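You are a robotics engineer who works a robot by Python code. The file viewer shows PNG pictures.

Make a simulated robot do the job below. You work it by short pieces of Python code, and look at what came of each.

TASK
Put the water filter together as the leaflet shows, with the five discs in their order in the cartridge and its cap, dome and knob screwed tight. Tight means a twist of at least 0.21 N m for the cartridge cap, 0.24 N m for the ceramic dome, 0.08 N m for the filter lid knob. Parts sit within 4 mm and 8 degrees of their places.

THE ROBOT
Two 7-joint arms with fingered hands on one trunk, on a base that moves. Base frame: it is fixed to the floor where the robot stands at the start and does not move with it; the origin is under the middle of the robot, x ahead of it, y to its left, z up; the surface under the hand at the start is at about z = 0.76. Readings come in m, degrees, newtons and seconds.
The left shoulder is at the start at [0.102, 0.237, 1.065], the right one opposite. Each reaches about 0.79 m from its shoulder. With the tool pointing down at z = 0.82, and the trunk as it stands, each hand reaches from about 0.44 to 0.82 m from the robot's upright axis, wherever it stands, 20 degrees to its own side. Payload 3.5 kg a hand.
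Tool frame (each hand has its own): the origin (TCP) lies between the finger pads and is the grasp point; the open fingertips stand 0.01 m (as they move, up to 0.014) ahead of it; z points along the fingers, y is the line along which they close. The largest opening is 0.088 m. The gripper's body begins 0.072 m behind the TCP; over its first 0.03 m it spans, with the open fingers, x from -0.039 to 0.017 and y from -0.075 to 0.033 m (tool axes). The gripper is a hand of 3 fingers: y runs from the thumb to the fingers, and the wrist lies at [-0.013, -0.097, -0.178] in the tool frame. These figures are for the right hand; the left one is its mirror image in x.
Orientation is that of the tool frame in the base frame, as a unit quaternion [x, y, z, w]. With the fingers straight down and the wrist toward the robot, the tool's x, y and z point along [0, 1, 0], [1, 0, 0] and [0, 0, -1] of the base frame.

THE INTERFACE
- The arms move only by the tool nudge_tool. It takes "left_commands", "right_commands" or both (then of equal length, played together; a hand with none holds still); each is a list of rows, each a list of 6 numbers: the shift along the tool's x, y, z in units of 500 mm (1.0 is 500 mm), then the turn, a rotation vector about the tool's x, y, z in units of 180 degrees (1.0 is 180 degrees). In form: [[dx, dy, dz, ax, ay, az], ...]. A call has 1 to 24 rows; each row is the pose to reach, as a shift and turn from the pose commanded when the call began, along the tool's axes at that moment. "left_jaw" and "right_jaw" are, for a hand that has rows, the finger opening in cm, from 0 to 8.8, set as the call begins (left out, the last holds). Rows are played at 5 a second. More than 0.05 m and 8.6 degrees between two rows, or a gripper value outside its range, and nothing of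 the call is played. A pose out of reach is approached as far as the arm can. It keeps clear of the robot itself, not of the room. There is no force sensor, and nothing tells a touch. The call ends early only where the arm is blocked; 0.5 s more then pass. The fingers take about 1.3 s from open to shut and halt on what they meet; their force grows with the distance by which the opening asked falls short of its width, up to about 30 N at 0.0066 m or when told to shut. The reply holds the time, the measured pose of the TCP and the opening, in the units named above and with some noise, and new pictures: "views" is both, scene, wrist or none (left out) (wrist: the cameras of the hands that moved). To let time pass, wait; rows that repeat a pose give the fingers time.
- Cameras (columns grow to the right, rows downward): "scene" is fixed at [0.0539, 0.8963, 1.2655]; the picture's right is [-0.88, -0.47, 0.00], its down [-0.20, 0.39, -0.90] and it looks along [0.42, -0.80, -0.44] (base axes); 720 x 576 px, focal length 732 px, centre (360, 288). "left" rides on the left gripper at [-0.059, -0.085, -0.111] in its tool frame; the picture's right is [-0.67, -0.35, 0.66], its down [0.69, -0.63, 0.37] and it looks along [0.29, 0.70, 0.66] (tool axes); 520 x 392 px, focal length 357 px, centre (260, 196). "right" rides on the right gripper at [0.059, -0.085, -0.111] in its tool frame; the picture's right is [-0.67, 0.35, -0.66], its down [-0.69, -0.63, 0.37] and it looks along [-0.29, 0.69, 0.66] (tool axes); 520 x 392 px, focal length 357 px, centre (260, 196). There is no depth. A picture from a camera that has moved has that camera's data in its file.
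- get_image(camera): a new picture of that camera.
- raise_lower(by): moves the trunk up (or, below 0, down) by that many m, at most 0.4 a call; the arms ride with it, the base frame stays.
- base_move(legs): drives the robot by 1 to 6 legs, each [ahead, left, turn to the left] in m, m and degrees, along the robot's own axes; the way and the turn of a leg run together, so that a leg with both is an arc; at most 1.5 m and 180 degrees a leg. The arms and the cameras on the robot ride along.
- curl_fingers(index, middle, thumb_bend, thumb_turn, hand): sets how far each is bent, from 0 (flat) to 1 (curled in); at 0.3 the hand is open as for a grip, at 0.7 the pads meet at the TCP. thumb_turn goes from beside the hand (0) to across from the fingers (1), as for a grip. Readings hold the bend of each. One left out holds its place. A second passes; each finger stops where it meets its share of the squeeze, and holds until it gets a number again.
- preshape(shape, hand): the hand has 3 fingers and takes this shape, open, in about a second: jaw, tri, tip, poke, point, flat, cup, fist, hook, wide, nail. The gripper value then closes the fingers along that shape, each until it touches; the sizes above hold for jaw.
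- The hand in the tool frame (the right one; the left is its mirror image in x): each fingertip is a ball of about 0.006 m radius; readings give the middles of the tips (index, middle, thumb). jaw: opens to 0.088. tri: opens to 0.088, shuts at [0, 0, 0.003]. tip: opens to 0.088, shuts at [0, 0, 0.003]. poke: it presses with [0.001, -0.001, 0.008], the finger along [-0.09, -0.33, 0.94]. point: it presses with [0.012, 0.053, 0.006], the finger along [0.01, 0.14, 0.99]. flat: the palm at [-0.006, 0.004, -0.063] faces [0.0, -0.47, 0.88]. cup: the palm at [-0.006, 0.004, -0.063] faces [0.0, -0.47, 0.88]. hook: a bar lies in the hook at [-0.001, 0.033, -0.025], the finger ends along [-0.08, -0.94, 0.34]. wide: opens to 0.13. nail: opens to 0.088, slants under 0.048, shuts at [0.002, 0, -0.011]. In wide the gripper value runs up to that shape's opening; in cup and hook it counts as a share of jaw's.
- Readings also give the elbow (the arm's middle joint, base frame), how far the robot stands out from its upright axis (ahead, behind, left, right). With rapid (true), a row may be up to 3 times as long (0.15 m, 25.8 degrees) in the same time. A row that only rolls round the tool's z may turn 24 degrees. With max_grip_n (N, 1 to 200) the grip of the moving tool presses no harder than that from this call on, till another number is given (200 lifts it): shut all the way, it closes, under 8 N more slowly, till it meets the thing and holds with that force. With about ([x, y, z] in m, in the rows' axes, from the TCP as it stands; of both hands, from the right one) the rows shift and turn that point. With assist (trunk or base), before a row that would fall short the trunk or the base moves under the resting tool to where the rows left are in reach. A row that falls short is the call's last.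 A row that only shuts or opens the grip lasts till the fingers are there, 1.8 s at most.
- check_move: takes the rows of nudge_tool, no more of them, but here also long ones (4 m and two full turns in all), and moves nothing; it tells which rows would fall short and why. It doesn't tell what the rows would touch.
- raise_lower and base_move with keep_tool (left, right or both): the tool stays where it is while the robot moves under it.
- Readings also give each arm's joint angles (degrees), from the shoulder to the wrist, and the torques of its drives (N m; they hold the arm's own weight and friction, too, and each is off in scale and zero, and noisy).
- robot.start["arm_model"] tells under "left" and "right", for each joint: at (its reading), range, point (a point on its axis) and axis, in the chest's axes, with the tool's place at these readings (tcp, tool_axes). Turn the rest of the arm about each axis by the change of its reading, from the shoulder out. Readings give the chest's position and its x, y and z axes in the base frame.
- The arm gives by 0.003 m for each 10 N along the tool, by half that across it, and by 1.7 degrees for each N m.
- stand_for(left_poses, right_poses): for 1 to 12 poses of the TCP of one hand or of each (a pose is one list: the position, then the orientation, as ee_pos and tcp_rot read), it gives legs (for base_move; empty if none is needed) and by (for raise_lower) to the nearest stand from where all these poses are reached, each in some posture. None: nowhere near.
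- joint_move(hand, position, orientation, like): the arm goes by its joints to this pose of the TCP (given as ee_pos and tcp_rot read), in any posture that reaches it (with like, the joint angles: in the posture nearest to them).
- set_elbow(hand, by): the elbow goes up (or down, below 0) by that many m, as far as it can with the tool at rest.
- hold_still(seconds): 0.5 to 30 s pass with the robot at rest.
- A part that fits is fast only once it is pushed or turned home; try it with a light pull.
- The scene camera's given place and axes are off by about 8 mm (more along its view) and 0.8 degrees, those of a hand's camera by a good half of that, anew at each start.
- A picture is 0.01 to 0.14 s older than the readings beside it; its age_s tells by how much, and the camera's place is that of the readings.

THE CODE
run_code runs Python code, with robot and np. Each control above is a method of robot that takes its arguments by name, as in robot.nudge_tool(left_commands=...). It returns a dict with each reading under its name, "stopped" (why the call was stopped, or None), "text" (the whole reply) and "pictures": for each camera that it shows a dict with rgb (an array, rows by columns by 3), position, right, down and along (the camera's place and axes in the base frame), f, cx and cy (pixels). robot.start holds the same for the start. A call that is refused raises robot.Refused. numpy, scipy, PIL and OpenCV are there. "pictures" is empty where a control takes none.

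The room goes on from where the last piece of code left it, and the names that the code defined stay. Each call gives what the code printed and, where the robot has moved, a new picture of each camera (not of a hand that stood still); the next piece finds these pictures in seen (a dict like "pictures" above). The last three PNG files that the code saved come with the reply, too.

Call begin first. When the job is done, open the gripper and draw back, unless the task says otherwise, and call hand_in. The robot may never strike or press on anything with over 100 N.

Request:
begin()

```text
The code runs in /workdir/runs/start0.
time_s: 0.0
left_ee_pos: [0.451, 0.333, 1.0977]
left_tcp_rot: [0.707, 0.708, -0.001, 0.0]
left_grip_width: 0.0878
left_shape: jaw
left_bend: [0.3, 0.3, 0.3, 0.97]
left_fingertips: [[-0.0051, 0.0491, 0.0024], [0.0085, 0.0498, 0.0033], [-0.001, -0.0501, 0.0007]]
left_joint angles: [65.8, 105.4, -15.0, 119.8, 128.3, -101.3, 74.7]
left_joint torques: [6.17, 4.71, 6.53, -3.3, -0.24, 0.06, 0.0]
left_elbow: [0.1525, 0.5204, 1.1641]
right_ee_pos: [0.4571, -0.0923, 1.1043]
right_tcp_rot: [0.707, 0.707, -0.001, -0.001]
right_grip_width: 0.0874
right_shape: jaw
right_bend: [0.3, 0.3, 0.3, 0.97]
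right_fingertips: [[0.0056, 0.0487, 0.0012], [-0.0091, 0.0495, 0.0025], [0.0002, -0.0496, 0.0008]]
right_joint angles: [130.2, 66.1, -72.7, 119.7, -125.2, 110.7, -132.7]
right_joint torques: [9.44, 0.59, 4.09, -2.62, -0.27, -0.11, -0.02]
right_elbow: [0.3118, -0.3878, 1.2431]
trunk travel left (down, up): [-0.15, 0.305]
robot x, y, heading: [-0.0026, 0.0024, 0.1]
stands out: [0.522, 0.234, 0.591, 0.445]
chest position: [0.0462, 0.0003, 1.0675]
chest axes: [[0.9695, -0.0002, -0.245], [0.0, 1.0, -0.0008], [0.245, 0.0008, 0.9695]]
at 0 s; pictures: scene, right, left
```

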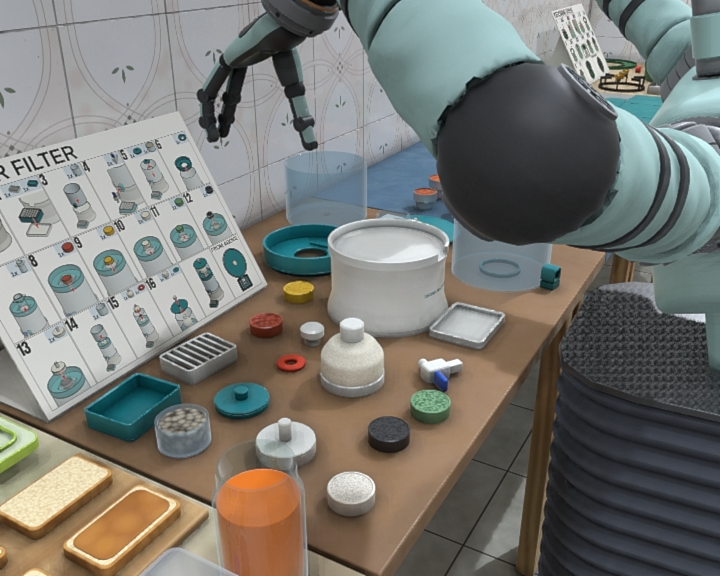

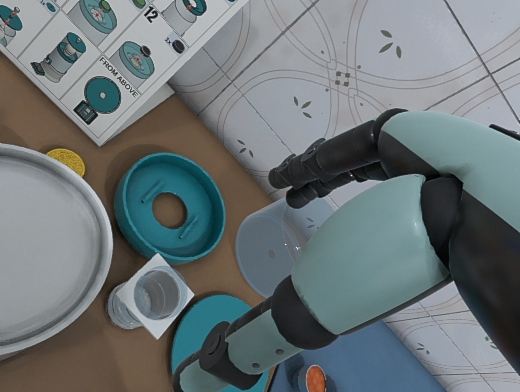

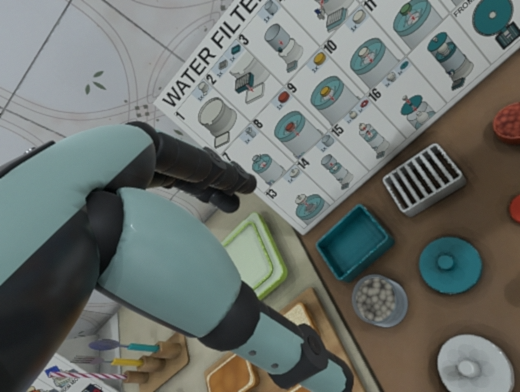

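```python
import numpy as np, cv2, json
from PIL import Image
s=robot.start
print(s.keys())
for k,v in s['pictures'].items():
    print(k,{a:(b if a!='rgb' else b.shape) for a,b in v.items()})
print(s['arm_model'])
print(s['text'])
im=s['pictures']['scene']['rgb']
Image.fromarray(im[100:430,0:290]).resize((290*4,330*4),Image.LANCZOS).save('a.png')
```

```text
dict_keys(['stopped', 'text', 'time_s', 'left_ee_pos', 'left_tcp_rot', 'left_grip_width', 'left_shape', 'left_bend', 'left_fingertips', 'left_joint angles', 'left_joint torques', 'left_elbow', 'right_ee_pos', 'right_tcp_rot', 'right_grip_width', 'right_shape', 'right_bend', 'right_fingertips', 'right_joint angles', 'right_joint torques', 'right_elbow', 'trunk travel left (down, up)', 'robot x, y, heading', 'stands out', 'chest position', 'chest axes', 'pictures', 'arm_model'])
scene {'position': array([0.0539, 0.8963, 1.2655]), 'right': array([-0.8845, -0.4665,  0.    ]), 'down': array([-0.2033,  0.3854, -0.9001]), 'along': array([ 0.4199, -0.7961, -0.4358]), 'f': 731.7, 'cx': 360.0, 'cy': 288.0, 'age_s': 0.022, 'rgb': (576, 720, 3)}
right {'position': array([ 0.3744, -0.0346,  1.2163]), 'right': array([ 0.3499, -0.6695,  0.6552]), 'down': array([-0.6297, -0.6859, -0.3647]), 'along': array([ 0.6936, -0.285 , -0.6616]), 'f': 356.9, 'cx': 260.0, 'cy': 196.0, 'age_s': 0.033, 'rgb': (392, 520, 3)}
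left {'position': array([0.3672, 0.2735, 1.2092]), 'right': array([-0.3491, -0.6697, -0.6555]), 'down': array([-0.6302,  0.6854, -0.3647]), 'along': array([ 0.6935,  0.2858, -0.6614]), 'f': 356.9, 'cx': 260.0, 'cy': 196.0, 'age_s': 0.021, 'rgb': (392, 520, 3)}
{'left': {'at': [65.77, 105.42, -15.02, 119.76, 128.34, -101.32, 74.66], 'range': [[-66.0, 170.0], [-23.0, 147.0], [-147.0, 147.0], [2.0, 144.0], [-164.0, 164.0], [-164.0, 164.0], [-172.0, 172.0]], 'point': [[0.0362, 0.1721, 0.0007], [0.0543, 0.236, 0.012], [0.0567, 0.3226, 0.0377], [0.0806, 0.5178, 0.1189], [0.1391, 0.4761, 0.1825], [0.2429, 0.3436, 0.2798], [0.2858, 0.3437, 0.2455]], 'axis': [[0.0012, -0.9551, -0.2963], [0.4076, -0.2701, 0.8723], [-0.0269, -0.9584, -0.2842], [0.776, 0.1592, -0.6104], [-0.5337, 0.6814, -0.5008], [-0.9121, -0.2299, -0.3394], [-0.7807, -0.0011, 0.6249]], 'slides': [False, False, False, False, False, False, False], 'tcp': [0.3808, 0.3312, 0.1315], 'tool_axes': [[-0.001, 1.0, 0.0004], [0.9689, 0.0009, 0.2474], [0.2474, 0.0006, -0.9689]]}, 'right': {'at': [130.17, 66.11, -72.68, 119.72, -125.16, 110.73, -132.69], 'range': [[-66.0, 170.0], [-23.0, 147.0], [-147.0, 147.0], [2.0, 144.0], [-164.0, 164.0], [-164.0, 164.0], [-172.0, 172.0]], 'point': [[0.0362, -0.1739, 0.0004], [0.0514, -0.2316, 0.0317], [0.0966, -0.2854, 0.0885], [0.2123, -0.3877, 0.2349], [0.2355, -0.3003, 0.2669], [0.2474, -0.1073, 0.2868], [0.2904, -0.1072, 0.2524]], 'axis': [[-0.0008, -0.9556, 0.2947], [0.6475, -0.2251, -0.7281], [0.5002, -0.5953, 0.6289], [-0.7893, -0.0147, 0.6138], [0.0613, 0.9928, 0.1027], [-0.0082, 0.588, -0.8089], [0.7802, 0.0012, -0.6255]], 'slides': [False, False, False, False, False, False, False], 'tcp': [0.3852, -0.0944, 0.1384], 'tool_axes': [[-0.0006, 1.0, 0.0011], [0.9691, 0.0004, 0.2467],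 [0.2467, 0.0012, -0.9691]]}}
time_s: 0.0
left_ee_pos: [0.451, 0.333, 1.0977]
left_tcp_rot: [0.707, 0.708, -0.001, 0.0]
left_grip_width: 0.0878
left_shape: jaw
left_bend: [0.3, 0.3, 0.3, 0.97]
left_fingertips: [[-0.0051, 0.0491, 0.0024], [0.0085, 0.0498, 0.0033], [-0.001, -0.0501, 0.0007]]
left_joint angles: [65.8, 105.4, -15.0, 119.8, 128.3, -101.3, 74.7]
left_joint torques: [6.17, 4.71, 6.53, -3.3, -0.24, 0.06, 0.0]
left_elbow: [0.1525, 0.5204, 1.1641]
right_ee_pos: [0.4571, -0.0923, 1.1043]
right_tcp_rot: [0.707, 0.707, -0.001, -0.001]
right_grip_width: 0.0874
right_shape: jaw
right_bend: [0.3, 0.3, 0.3, 0.97]
right_fingertips: [[0.0056, 0.0487, 0.0012], [-0.0091, 0.0495, 0.0025], [0.0002, -0.0496, 0.0008]]
right_joint angles: [130.2, 66.1, -72.7, 119.7, -125.2, 110.7, -132.7]
right_joint torques: [9.44, 0.59, 4.09, -2.62, -0.27, -0.11, -0.02]
right_elbow: [0.3118, -0.3878, 1.2431]
trunk travel left (down, up): [-0.15, 0.305]
robot x, y, heading: [-0.0026, 0.0024, 0.1]
stands out: [0.522, 0.234, 0.591, 0.445]
chest position: [0.0462, 0.0003, 1.0675]
chest axes: [[0.9695, -0.0002, -0.245], [0.0, 1.0, -0.0008], [0.245, 0.0008, 0.9695]]
at 0 s; pictures: a.png
```

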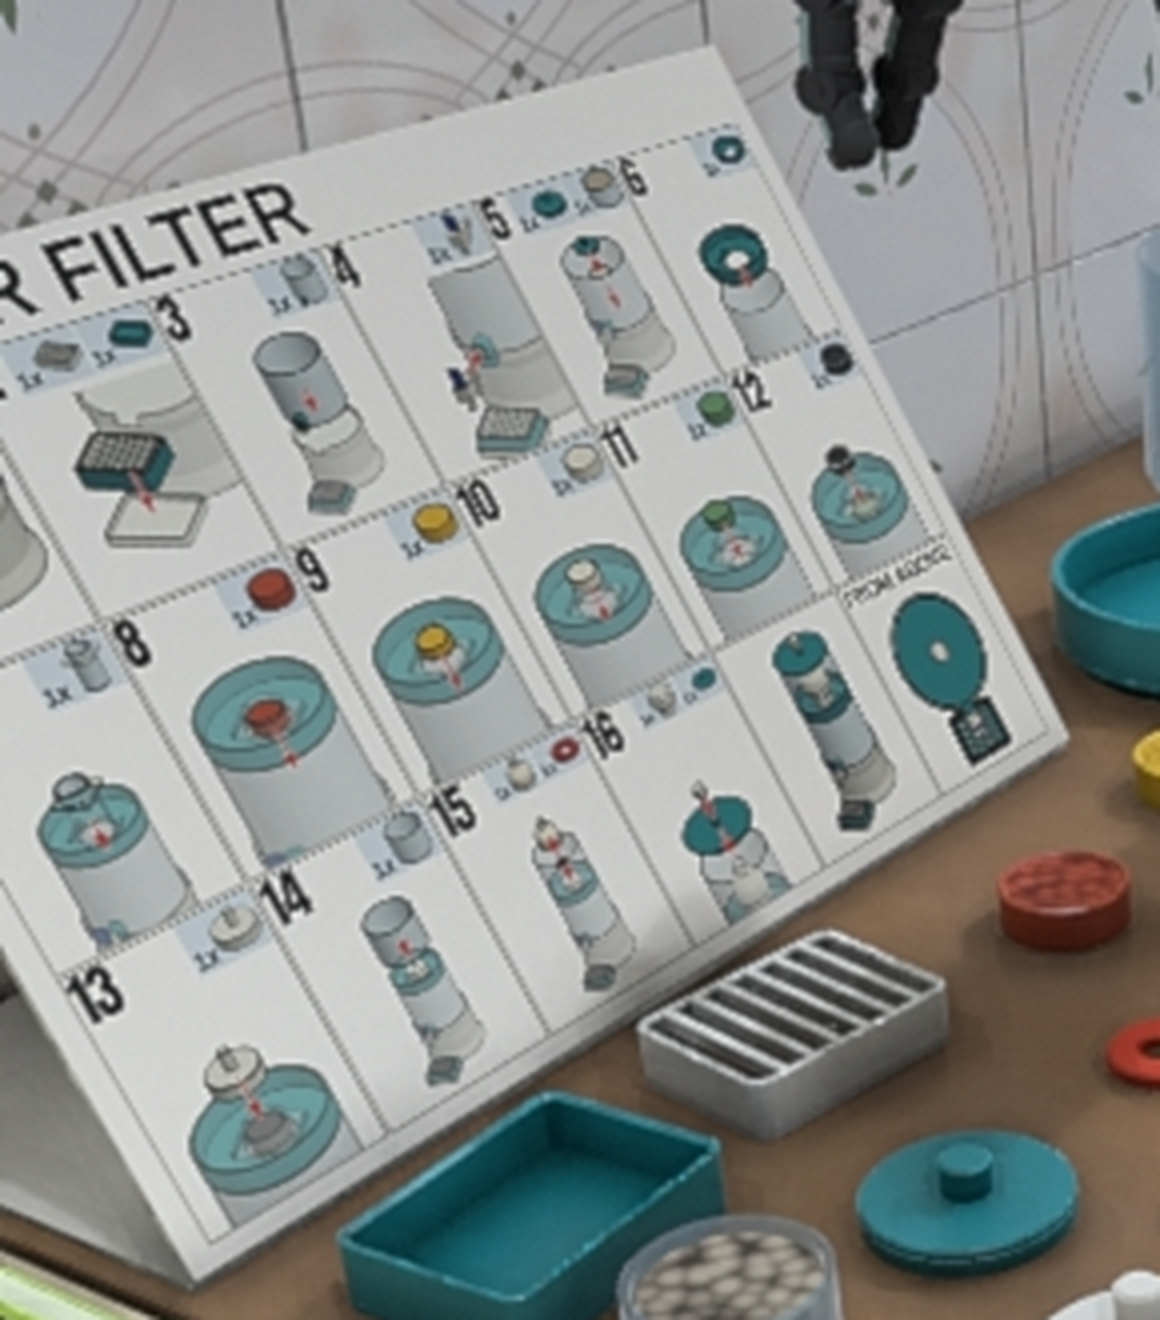

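```python
lib = r'''
import numpy as np, cv2, json, time
from PIL import Image, ImageDraw
from scipy.spatial.transform import Rotation as Rot, Slerp
np.set_printoptions(precision=4, suppress=True, linewidth=160)
def A(*a): return np.array(a[0] if len(a)==1 else a,float)
def unit(v): v=np.array(v,float); return v/np.linalg.norm(v)
def ray(pic,u,v):
    d=np.array(pic['along'])+np.array(pic['right'])*(u-pic['cx'])/pic['f']+np.array(pic['down'])*(v-pic['cy'])/pic['f']
    return np.array(pic['position']),d/np.linalg.norm(d)
def onz(pic,u,v,z):
    o,d=ray(pic,u,v); return o+d*(z-o[2])/d[2]
def proj(pic,P):
    P=np.array(P,float)-np.array(pic['position'])
    z=P@np.array(pic['along'])
    return np.stack([pic['cx']+pic['f']*(P@np.array(pic['right']))/z, pic['cy']+pic['f']*(P@np.array(pic['down']))/z],-1)
def tri(obs):
    M=np.zeros((3,3));b=np.zeros(3)
    for pic,u,v in obs:
        o,d=ray(pic,u,v);Q=np.eye(3)-np.outer(d,d);M+=Q;b+=Q@o
    P=np.linalg.solve(M,b)
    return P,[np.round(proj(pic,P)-[u,v],1) for pic,u,v in obs]
def crop(pic,box,name,k=4,grid=0):
    im=pic['rgb'] if isinstance(pic,dict) else pic
    x0,y0,x1,y1=[int(b) for b in box]
    I=Image.fromarray(im).crop((x0,y0,x1,y1)).resize(((x1-x0)*k,(y1-y0)*k),Image.BICUBIC)
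    if grid:
        d=ImageDraw.Draw(I)
        for x in range((x0//grid+1)*grid,x1,grid):
            X=(x-x0+.5)*k; d.line([X,0,X,8],fill=(255,255,0)); d.text((X+2,8),str(x),fill=(255,255,0))
            for y in range((y0//grid+1)*grid,y1,grid):
                Y=(y-y0+.5)*k; d.ellipse([X-1,Y-1,X+1,Y+1],fill=(255,255,0))
        for y in range((y0//grid+1)*grid,y1,grid):
            Y=(y-y0+.5)*k; d.line([0,Y,8,Y],fill=(255,255,0)); d.text((10,Y-5),str(y),fill=(255,255,0))
    if name: I.save(name)
    return I
'''
open('lib0.py','w').write(lib); exec(lib)
S=s['pictures']['scene'];L=s['pictures']['left'];Rr=s['pictures']['right']
pts={'leaf_bl':(48,420),'leaf_br':(266,286),'white disc':(351,500),'black':(389,441),'green':(430,413),'cap':(286,452),'tap':(440,378),'dome':(352,381),'tray':(467,329),'base':(387,305),'lowtank':(500,268),'ring':(305,258),'uptank':(326,213),'yellow':(298,297),'red':(266,329),'knob':(312,342),'washer':(291,364),'grate':(198,364),'drip':(133,414),'stones':(183,440),'stonelid':(242,404),'tablecorner':(385,576),'table edge':(605,255)}
for k,v in pts.items(): print(k,onz(S,*v,0.76))
print(tri([(S,48,420),(L,304,234)]))
print(tri([(S,266,286),(Rr,100,146)]))
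print(tri([(S,242,388),(L,446,261)]))
print(tri([(S,284,422),(L,467,371)]))
```

```text
leaf_bl [0.6965 0.4504 0.76  ]
leaf_br [0.6769 0.0363 0.76  ]
white disc [0.3238 0.4038 0.76  ]
black [0.3312 0.3017 0.76  ]
green [0.3116 0.2319 0.76  ]
cap [0.4216 0.371  0.76  ]
tap [0.3297 0.1566 0.76  ]
dome [0.4248 0.2146 0.76  ]
tray [0.3441 0.0202 0.76  ]
base [0.4773 0.006  0.76  ]
lowtank [ 0.3689 -0.2051  0.76  ]
ring [ 0.6808 -0.0881  0.76  ]
uptank [ 0.7629 -0.3014  0.76  ]
yellow [0.6108 0.0458 0.76  ]
red [0.5967 0.1534 0.76  ]
knob [0.5198 0.1544 0.76  ]
washer [0.5144 0.2162 0.76  ]
grate [0.6218 0.2729 0.76  ]
drip [0.618  0.3958 0.76  ]
stones [0.5341 0.4067 0.76  ]
stonelid [0.5173 0.3198 0.76  ]
tablecorner [0.252  0.4738 0.76  ]
table edge [ 0.2239 -0.344   0.76  ]
(array([0.7141, 0.4377, 0.7455]), [array([0.4, 0.3]), array([-0.3, -0.1])])
(array([0.6909, 0.0214, 0.7527]), [array([-1.7, -1.1]), array([-1.2,  2. ])])
(array([0.5317, 0.2991, 0.766 ]), [array([0.1, 0.1]), array([-0.1, -0. ])])
(array([0.4316, 0.3551, 0.7857]), [array([1.2, 0.3]), array([-1.5, -0.9])])
at 0 s; pictures: none, as the robot has not moved
```

```python
lib = r'''
st={}; cmd={}; log=[]
def upd(r):
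    for k,v in r.items():
        if k not in('pictures',): st[k]=v
    return r
def meas(h): return A(st[h+'_ee_pos']), Rot.from_quat(st[h+'_tcp_rot'])
def sync(h=None):
    for k in ([h] if h else ['left','right']): cmd[k]=meas(k)
R0=Rot.from_matrix(np.array([[0,1,0],[1,0,0],[0,0,-1.]]).T)
def Rz(a): return Rot.from_euler('z',a,degrees=True)
def Ry(a): return Rot.from_euler('y',a,degrees=True)
def Rx(a): return Rot.from_euler('x',a,degrees=True)
def down(yaw=0,pitch=0,roll=0):
    # yaw: direction of tool y (thumb->fingers) ; pitch>0: fingers lean forward (along tool y)
    return Rz(yaw)*Ry(-pitch)*Rx(roll)*R0
def interp(p0,Ra,p1,Rb,step,astep,rollstep=None):
    rv=(Ra.inv()*Rb).as_rotvec()
    ang=np.degrees(np.linalg.norm(rv))
    n=int(max(1,np.ceil(np.linalg.norm(p1-p0)/step-1e-6),np.ceil(ang/astep-1e-6)))
    return [(p0+(p1-p0)*i/n, Ra*Rot.from_rotvec(rv*i/n)) for i in range(1,n+1)]
def torows(h,poses):
    p0,Ra=cmd[h]
    return [list(map(float,np.r_[Ra.inv().apply(p-p0)/0.5,(Ra.inv()*R).as_rotvec()/np.pi])) for p,R in poses]
def play(paths,jaw=None,views='none',quiet=False,**kw):
    # paths: {hand:[(p,R),...]}
    n=max(len(v) for v in paths.values())
    paths={h:list(v)+[v[-1]]*(n-len(v)) for h,v in paths.items()}
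    i=0;r=None
    while i<n:
        a={}
        for h,v in paths.items():
            a[h+'_commands']=torows(h,v[i:i+24])
            j=jaw.get(h) if isinstance(jaw,dict) else jaw
            if j is not None and i==0: a[h+'_jaw']=float(j)
        if views!='none' and i+24>=n: a['views']=views
        r=upd(robot.nudge_tool(**a,**kw))
        if r['stopped']:
            print('STOPPED:',r['stopped'])
            for h in paths: sync(h)
            return r
        for h,v in paths.items(): cmd[h]=v[min(i+24,n)-1]
        i+=24
    for h in paths:
        p,R=meas(h); e=p-cmd[h][0]; ea=np.degrees((R*cmd[h][1].inv()).as_rotvec())
        if not quiet and (np.linalg.norm(e)>0.003 or np.linalg.norm(ea)>1.5): print('  off',h,e*1000,ea)
    return r
def path(h,wps,step=0.03,astep=7):
    p,R=cmd[h]; out=[]
    for w in wps:
        q=p if w[0] is None else A(w[0]); Q=R if (len(w)<2 or w[1] is None) else w[1]
        out+=interp(p,R,q,Q,step,astep); p,R=q,Q
    return out
def move(h,p=None,R=None,jaw=None,step=0.03,astep=7,hold=0,**kw):
    P=path(h,[(p,R)],step,astep); P+=[P[-1]]*hold
    return play({h:P},jaw,**kw)
def rel(h,d,**kw): return move(h,cmd[h][0]+A(d),**kw)
def grip(h,j,n=1,**kw): return play({h:[cmd[h]]*n},j,**kw)
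def chk(h,wps):
    p,R=cmd[h]; P=[]
    for w in wps:
        p=p if w[0] is None else A(w[0]); R=R if (len(w)<2 or w[1] is None) else w[1]; P.append((p,R))
    r=robot.check_move(**{h+'_commands':torows(h,P)}); return r['text']
def shot(c):
    r=robot.get_image(camera=c); upd(r); return r['pictures'][c]
def show(h=None):
    for k in ([h] if h else ['left','right']):
        p,R=meas(k); print(k,'p',p,'err mm',(p-cmd[k][0])*1000,'aerr',np.degrees((R*cmd[k][1].inv()).as_rotvec()).round(2),'w',st[k+'_grip_width'],'q',st[k+'_joint angles'],'elb',st[k+'_elbow'])
CAMT={'left':A(-0.059,-0.085,-0.111),'right':A(0.059,-0.085,-0.111)}
CAMA={'left':unit([0.29,0.70,0.66]),'right':unit([-0.29,0.69,0.66])}
def lookpose(h,target,dist,R):
    c=A(target)-R.apply(CAMA[h])*dist
    return c-R.apply(CAMT[h])
'''
open('lib1.py','w').write(lib); exec(lib)
upd(s); sync()
bl=A(0.714,0.4377,0.7455); br=A(0.691,0.0214,0.7527)
e=unit(br-bl)
o,d=ray(S,178,111); t=((br-o)@e)/(d@e); tr=o+t*d; print(tr, np.linalg.norm(tr-br))
up=unit(tr-br); nrm=np.cross(e,up); print(nrm)
ctr=(bl+tr)/2
Rl=down(-24)
print(ctr,Rl.apply(CAMA['left']))
p=lookpose('left',ctr+A(0,0.05,-0.02),0.33,Rl); print(p)
print(chk('left',[(p,Rl)]))
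```

```text
[0.8366 0.0179 1.0178] 0.30248440802806953
[-0.8748  0.0567  0.4812]
[0.7753 0.2278 0.8817] [ 0.7538 -0.0197 -0.6568]
[0.6282 0.3036 0.9674]
every row is in reach
left fingertips at the last pose, as now bent (base frame): [[0.67, 0.279, 0.967], [0.677, 0.291, 0.966], [0.582, 0.323, 0.968]]
at 0 s; pictures: scene
```

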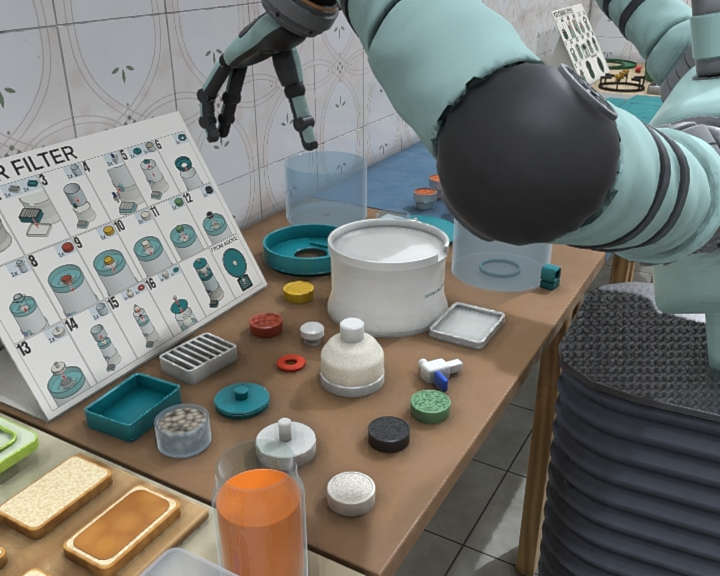

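```python
r=move('left',p,Rl); show('left')
def rectify(pic,u0,u1,v0,v1,ppm=3000):
    # leaflet coords: u along bottom edge from bl, v up the sheet
    us=np.arange(u0,u1,1/ppm); vs=np.arange(v1,v0,-1/ppm)
    U,V=np.meshgrid(us,vs)
    P=bl+U[...,None]*e+V[...,None]*up
    q=proj(pic,P).astype(np.float32)
    return cv2.remap(pic['rgb'],q[...,0],q[...,1],cv2.INTER_CUBIC)
P1=shot('left')
Image.fromarray(rectify(P1,-0.01,0.43,-0.01,0.31)).save('a.png')
```

```text
off left [ 1.8963 -0.5452  2.5944] [0.0961 0.0624 0.3312]
left p [0.6301 0.3031 0.97  ] err mm [ 1.8963 -0.5452  2.5944] aerr [0.1  0.06 0.33] w 0.0878 q [67.8, 64.8, -23.4, 88.4, 102.7, -96.1, 35.1] elb [0.3076, 0.4583, 1.0287]
at 3 s; pictures: scene, left, a.png
```

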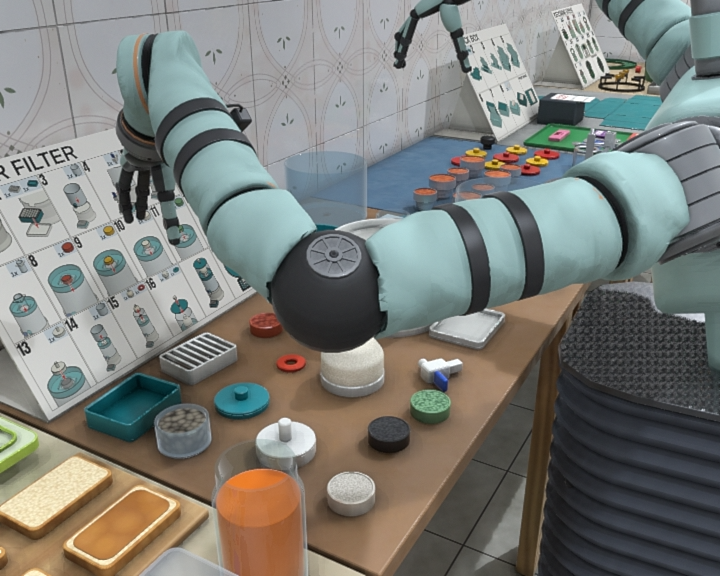

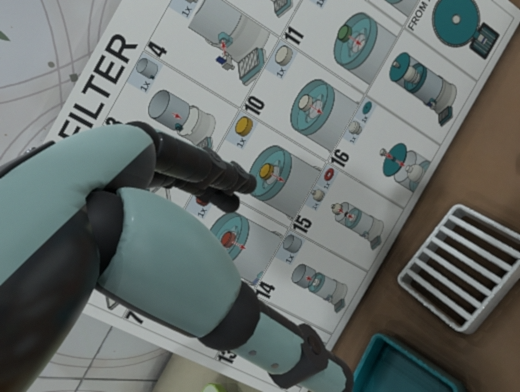

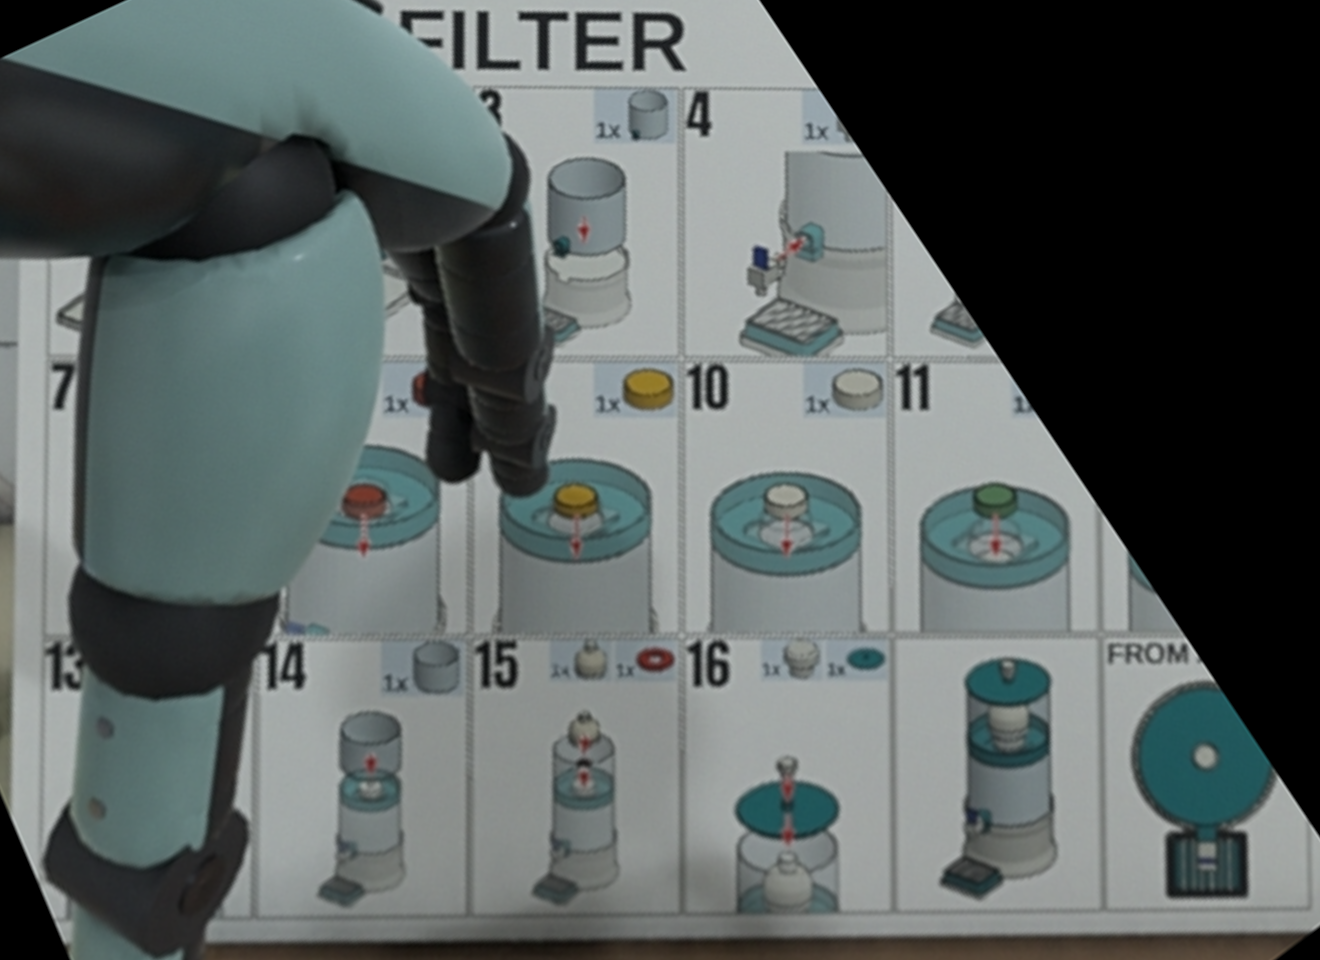

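```python
nrm=unit(nrm)
CAMR={'left':A([-0.67,-0.35,0.66]),'right':A([-0.67,0.35,-0.66])}
def calcam(h,pic,p,R):
    return R.inv().apply(pic['position']-p), R.inv().apply(np.array([pic['right'],pic['down'],pic['along']]))
CAM={h:calcam(h,s['pictures'][h],A(s[h+'_ee_pos']),Rot.from_quat(s[h+'_tcp_rot'])) for h in['left','right']}
print(CAM)
def lookpix(h,target,dist,R,u,v):
    t,M=CAM[h]; d=unit(M[2]+M[0]*(u-260)/357+M[1]*(v-196)/357)
    return A(target)-R.apply(d)*dist-R.apply(t)
def leafclear(p,R):
    pts=[A(0,0.06,0.01),A(0,-0.06,0.01),A(0,0.07,-0.05),A(0,0.05,-0.11)]
    return min((p+R.apply(q)-bl)@nrm for q in pts)
views={}
plan=[(0.07,0.235),(0.21,0.235),(0.35,0.235),(0.35,0.10),(0.21,0.10),(0.07,0.10)]
Rl=down(0,20)
for uv in plan:
    T=bl+e*uv[0]+up*uv[1]
    for dist in np.arange(0.18,0.35,0.005):
        p=lookpix('left',T,dist,Rl,360,120)
        if leafclear(p,Rl)>0.045: break
    print(uv,dist,p,chk('left',[(p,Rl)]))
```

```text
{'left': (array([-0.0595, -0.084 , -0.1113]), array([[-0.6683, -0.3491,  0.6569],
       [ 0.6868, -0.6287,  0.3646],
       [ 0.2858,  0.6948,  0.66  ]])), 'right': (array([ 0.0577, -0.083 , -0.1118]), array([[-0.6695,  0.348 , -0.6562],
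       [-0.6859, -0.6287,  0.3665],
       [-0.285 ,  0.6955,  0.6596]]))}
(0.07, 0.235) 0.23000000000000004 [0.7344 0.435  0.9788] every row is in reach
left fingertips at the last pose, as now bent (base frame): [[0.78, 0.429, 0.996], [0.782, 0.443, 0.995], [0.687, 0.434, 0.963]]
(0.21, 0.235) 0.23000000000000004 [0.7267 0.2952 0.9813] every row is in reach
left fingertips at the last pose, as now bent (base frame): [[0.773, 0.29, 0.998], [0.774, 0.304, 0.998], [0.679, 0.295, 0.965]]
(0.35, 0.235) 0.23000000000000004 [0.719  0.1555 0.9837] every row is in reach
left fingertips at the last pose, as now bent (base frame): [[0.765, 0.15, 1.001], [0.766, 0.164, 1.0], [0.672, 0.155, 0.968]]
(0.35, 0.1) 0.23000000000000004 [0.654  0.157  0.8654] every row is in reach
left fingertips at the last pose, as now bent (base frame): [[0.7, 0.152, 0.882], [0.701, 0.166, 0.882], [0.607, 0.157, 0.849]]
(0.21, 0.1) 0.23000000000000004 [0.6617 0.2968 0.8629] every row is in reach
left fingertips at the last pose, as now bent (base frame): [[0.708, 0.291, 0.88], [0.709, 0.305, 0.879], [0.615, 0.296, 0.847]]
(0.07, 0.1) 0.23000000000000004 [0.6694 0.4366 0.8605] every row is in reach
left fingertips at the last pose, as now bent (base frame): [[0.716, 0.431, 0.878], [0.717, 0.445, 0.877], [0.622, 0.436, 0.845]]
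at 3 s; pictures: scene
```

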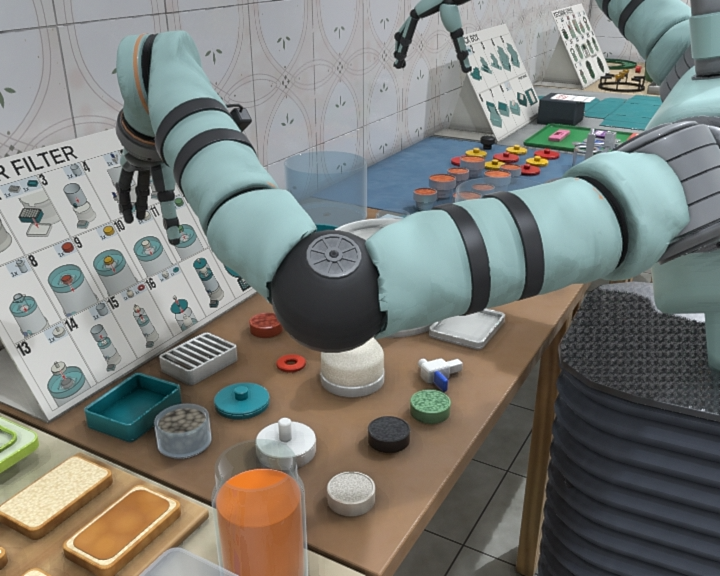

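```python
def multishot(c,n=3):
    ps=[shot(c) for i in range(n)]
    P=dict(ps[-1]); P['rgb']=np.mean([q['rgb'].astype(float) for q in ps],0).round().astype(np.uint8)
    for k in['position','right','down','along']: P[k]=np.mean([q[k] for q in ps],0)
    return P
for i,uv in enumerate(plan[:3]):
    T=bl+e*uv[0]+up*uv[1]
    p=lookpix('left',T,0.23,Rl,360,120)
    move('left',p,Rl,hold=2); show('left')
    views[uv]=multishot('left')
    Image.fromarray(rectify(views[uv],uv[0]-0.085,uv[0]+0.085,uv[1]-0.09,uv[1]+0.06,7000)).save(f'v{i}.png')
```

```text
left p [0.7342 0.4353 0.9789] err mm [-0.224   0.2938  0.0547] aerr [-0.04  0.05 -0.25] w 0.0878 q [66.1, 61.1, -16.1, 66.7, 74.4, -67.3, 24.8] elb [0.3108, 0.452, 1.0142]
  off left [-3.3021 -0.5403  2.6374] [-0.0517 -0.124  -0.1737]
left p [0.7234 0.2947 0.9839] err mm [-3.3021 -0.5403  2.6374] aerr [-0.05 -0.12 -0.17] w 0.0878 q [68.8, 53.8, -22.8, 84.5, 62.8, -79.9, 52.5] elb [0.3371, 0.4193, 0.9951]
left p [0.7177 0.1536 0.9835] err mm [-1.2802 -1.8743 -0.1798] aerr [ 0.03 -0.04 -0.16] w 0.0878 q [76.6, 39.2, -30.3, 87.2, 54.5, -93.3, 70.3] elb [0.3764, 0.3427, 0.9929]
at 8 s; pictures: scene, left, v0.png, v1.png, v2.png
```

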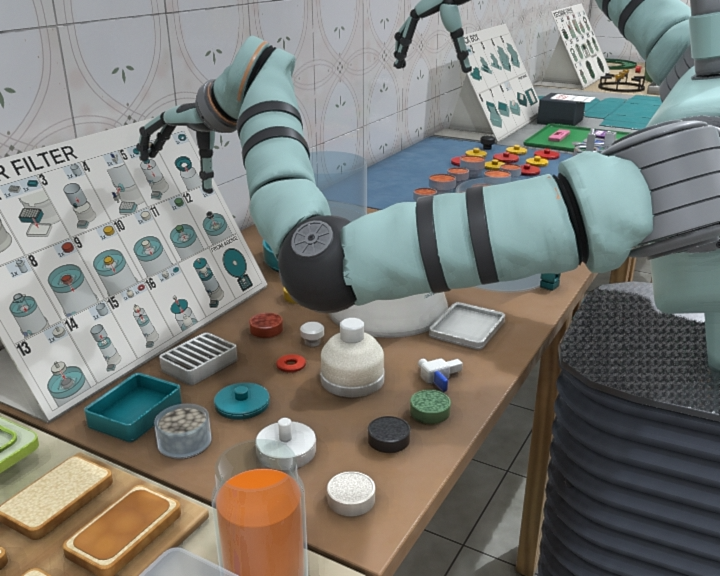

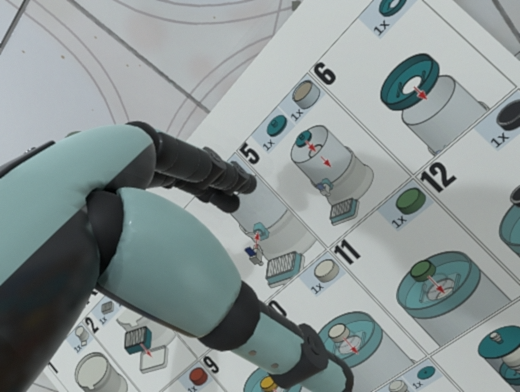

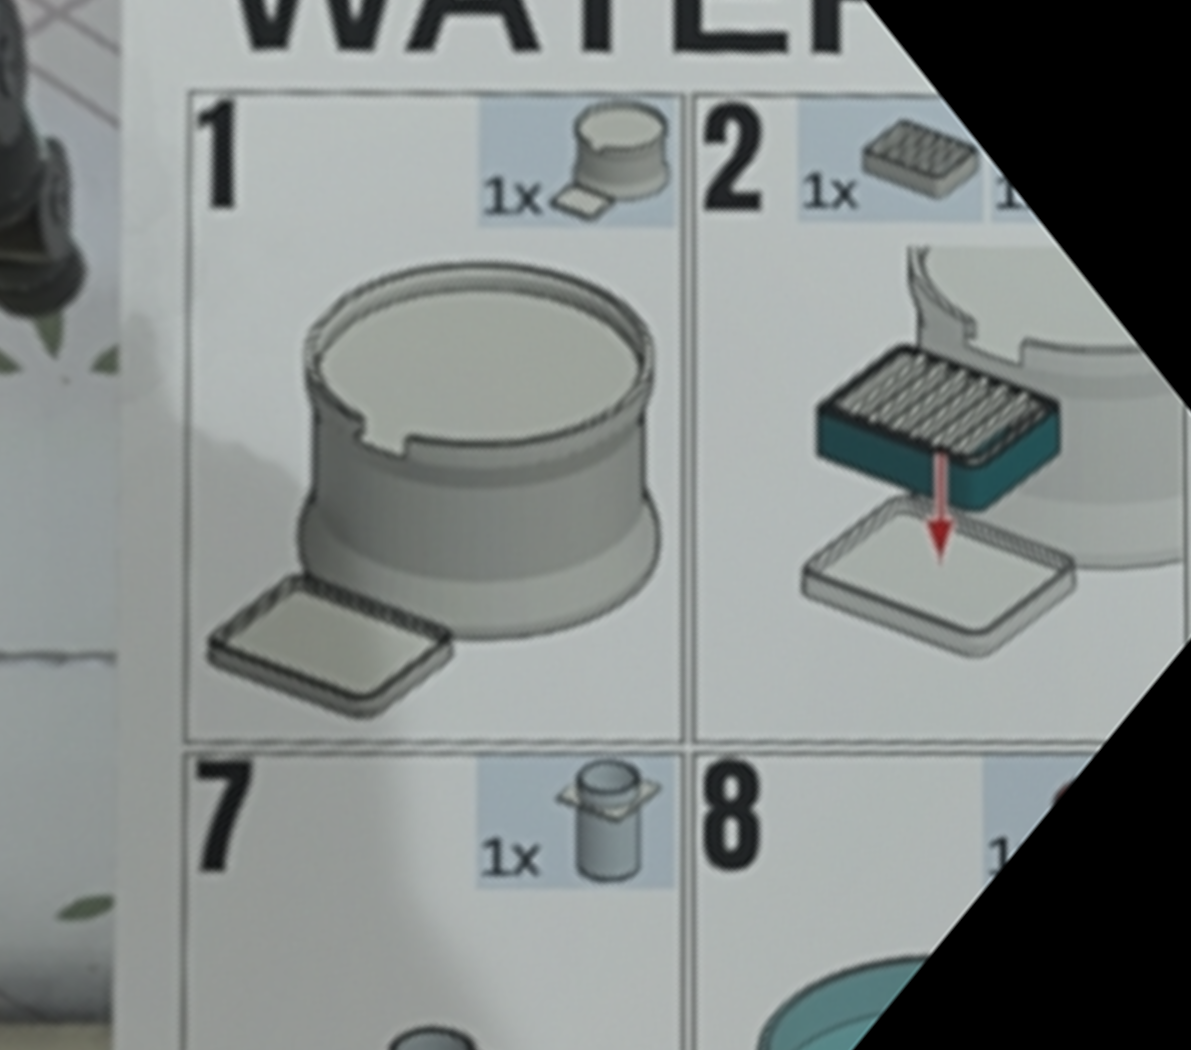

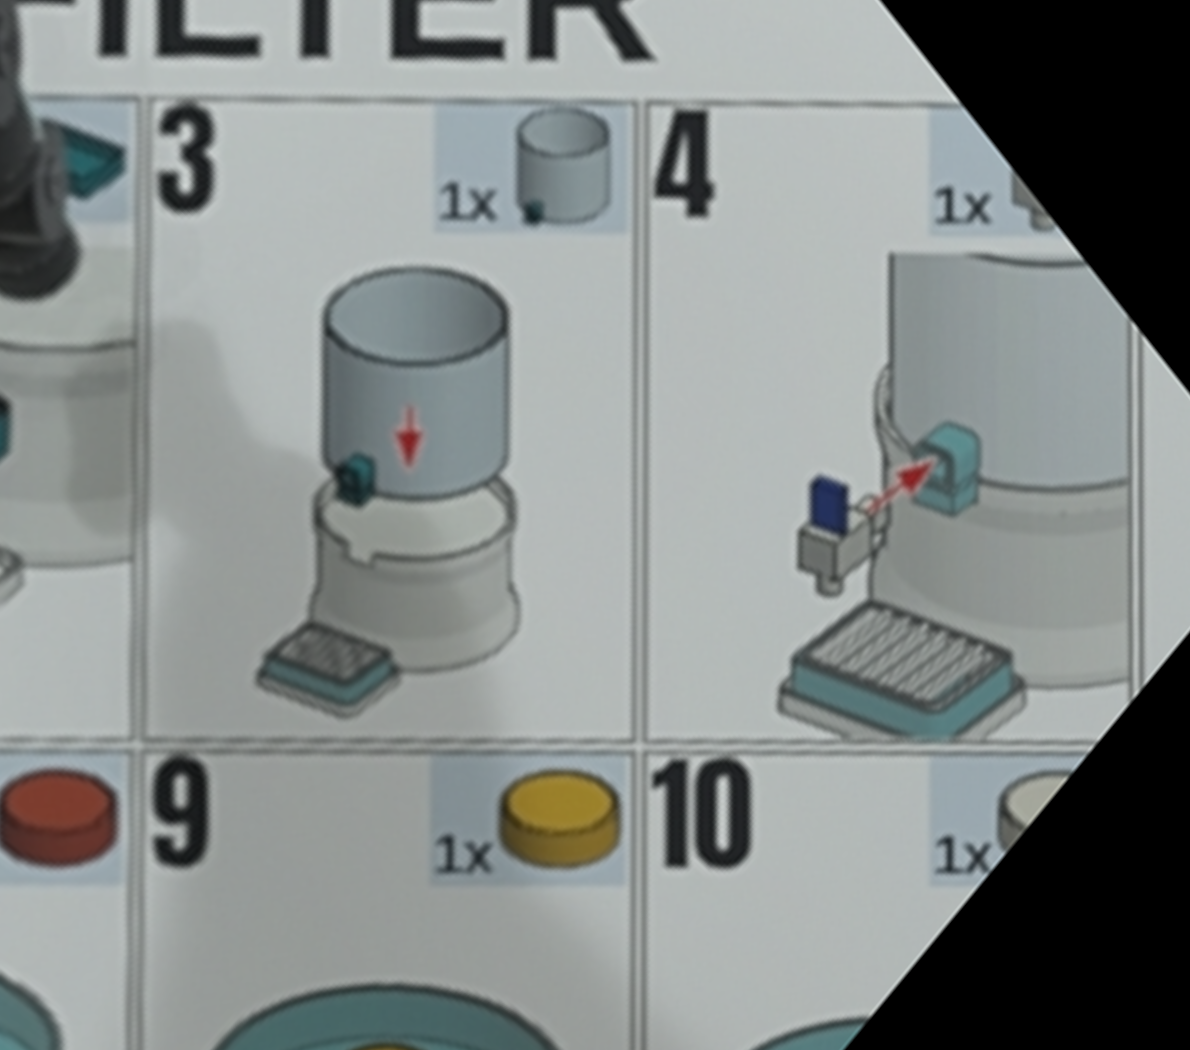

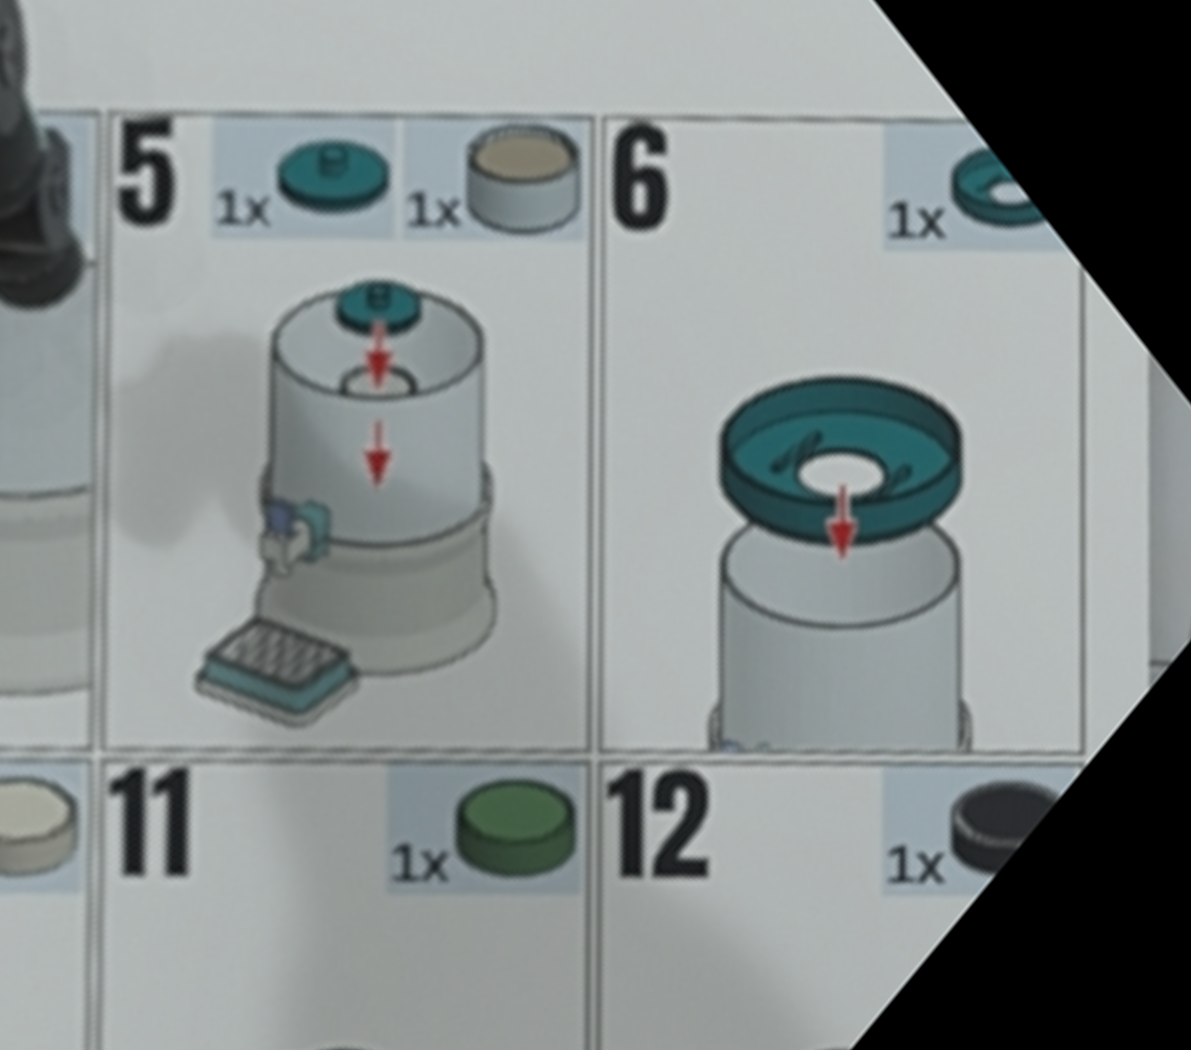

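```python
r=upd(robot.set_elbow(hand='left',by=0.08)); print(r['stopped']); show('left')
Rl=down(0,8)
for i,uv in enumerate([(0.35,0.085),(0.21,0.085),(0.06,0.11)]):
    T=bl+e*uv[0]+up*uv[1]
    for dist in np.arange(0.18,0.35,0.005):
        p=lookpix('left',T,dist,Rl,365,135)
        if leafclear(p,Rl)>0.045: break
    print(dist,p)
    if i==0:
        move('left',p+A(0,0,0.06),Rl); show('left')
    if st['left_elbow'][2]<0.99: print('elbow low'); break
    move('left',p,Rl,hold=2); show('left')
    views[uv]=multishot('left')
    Image.fromarray(rectify(views[uv],uv[0]-0.085,uv[0]+0.085,uv[1]-0.10,uv[1]+0.08,6500)).save(f'v{i}.png')
```

```text
None
left p [0.7175 0.1537 0.9836] err mm [-1.4802 -1.7743 -0.0798] aerr [ 0.11 -0.12 -0.15] w 0.0878 q [90.5, 52.8, -58.2, 88.0, 63.1, -79.0, 82.2] elb [0.3732, 0.3789, 1.0714]
0.23500000000000004 [0.6557 0.1531 0.8801]
left p [0.655  0.1523 0.9415] err mm [-0.7127 -0.8151  1.3895] aerr [-0.07 -0.36 -0.17] w 0.0878 q [89.1, 56.6, -60.4, 97.3, 76.2, -88.3, 88.7] elb [0.3622, 0.3945, 1.0714]
left p [0.6553 0.1534 0.8821] err mm [-0.4127  0.2849  1.9895] aerr [ 0.01 -0.11 -0.08] w 0.0878 q [82.8, 54.6, -62.1, 97.2, 67.5, -83.2, 89.6] elb [0.3583, 0.3947, 1.0389]
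0.23500000000000004 [0.6634 0.2929 0.8777]
  off left [ 0.4654 -0.881   3.3068] [-0.0752 -0.1885 -0.0865]
left p [0.6639 0.292  0.881 ] err mm [ 0.4654 -0.881   3.3068] aerr [-0.08 -0.19 -0.09] w 0.0878 q [75.7, 71.5, -58.7, 94.8, 71.9, -65.0, 68.5] elb [0.2989, 0.466, 1.0556]
0.23500000000000004 [0.6837 0.4423 0.897 ]
left p [0.6846 0.4438 0.8993] err mm [0.8575 1.4556 2.2858] aerr [-0.08 -0.19 -0.09] w 0.0878 q [71.8, 77.9, -53.3, 73.4, 92.2, -53.6, 30.8] elb [0.2721, 0.4855, 1.065]
at 14 s; pictures: scene, left, v0.png, v1.png, v2.png
```

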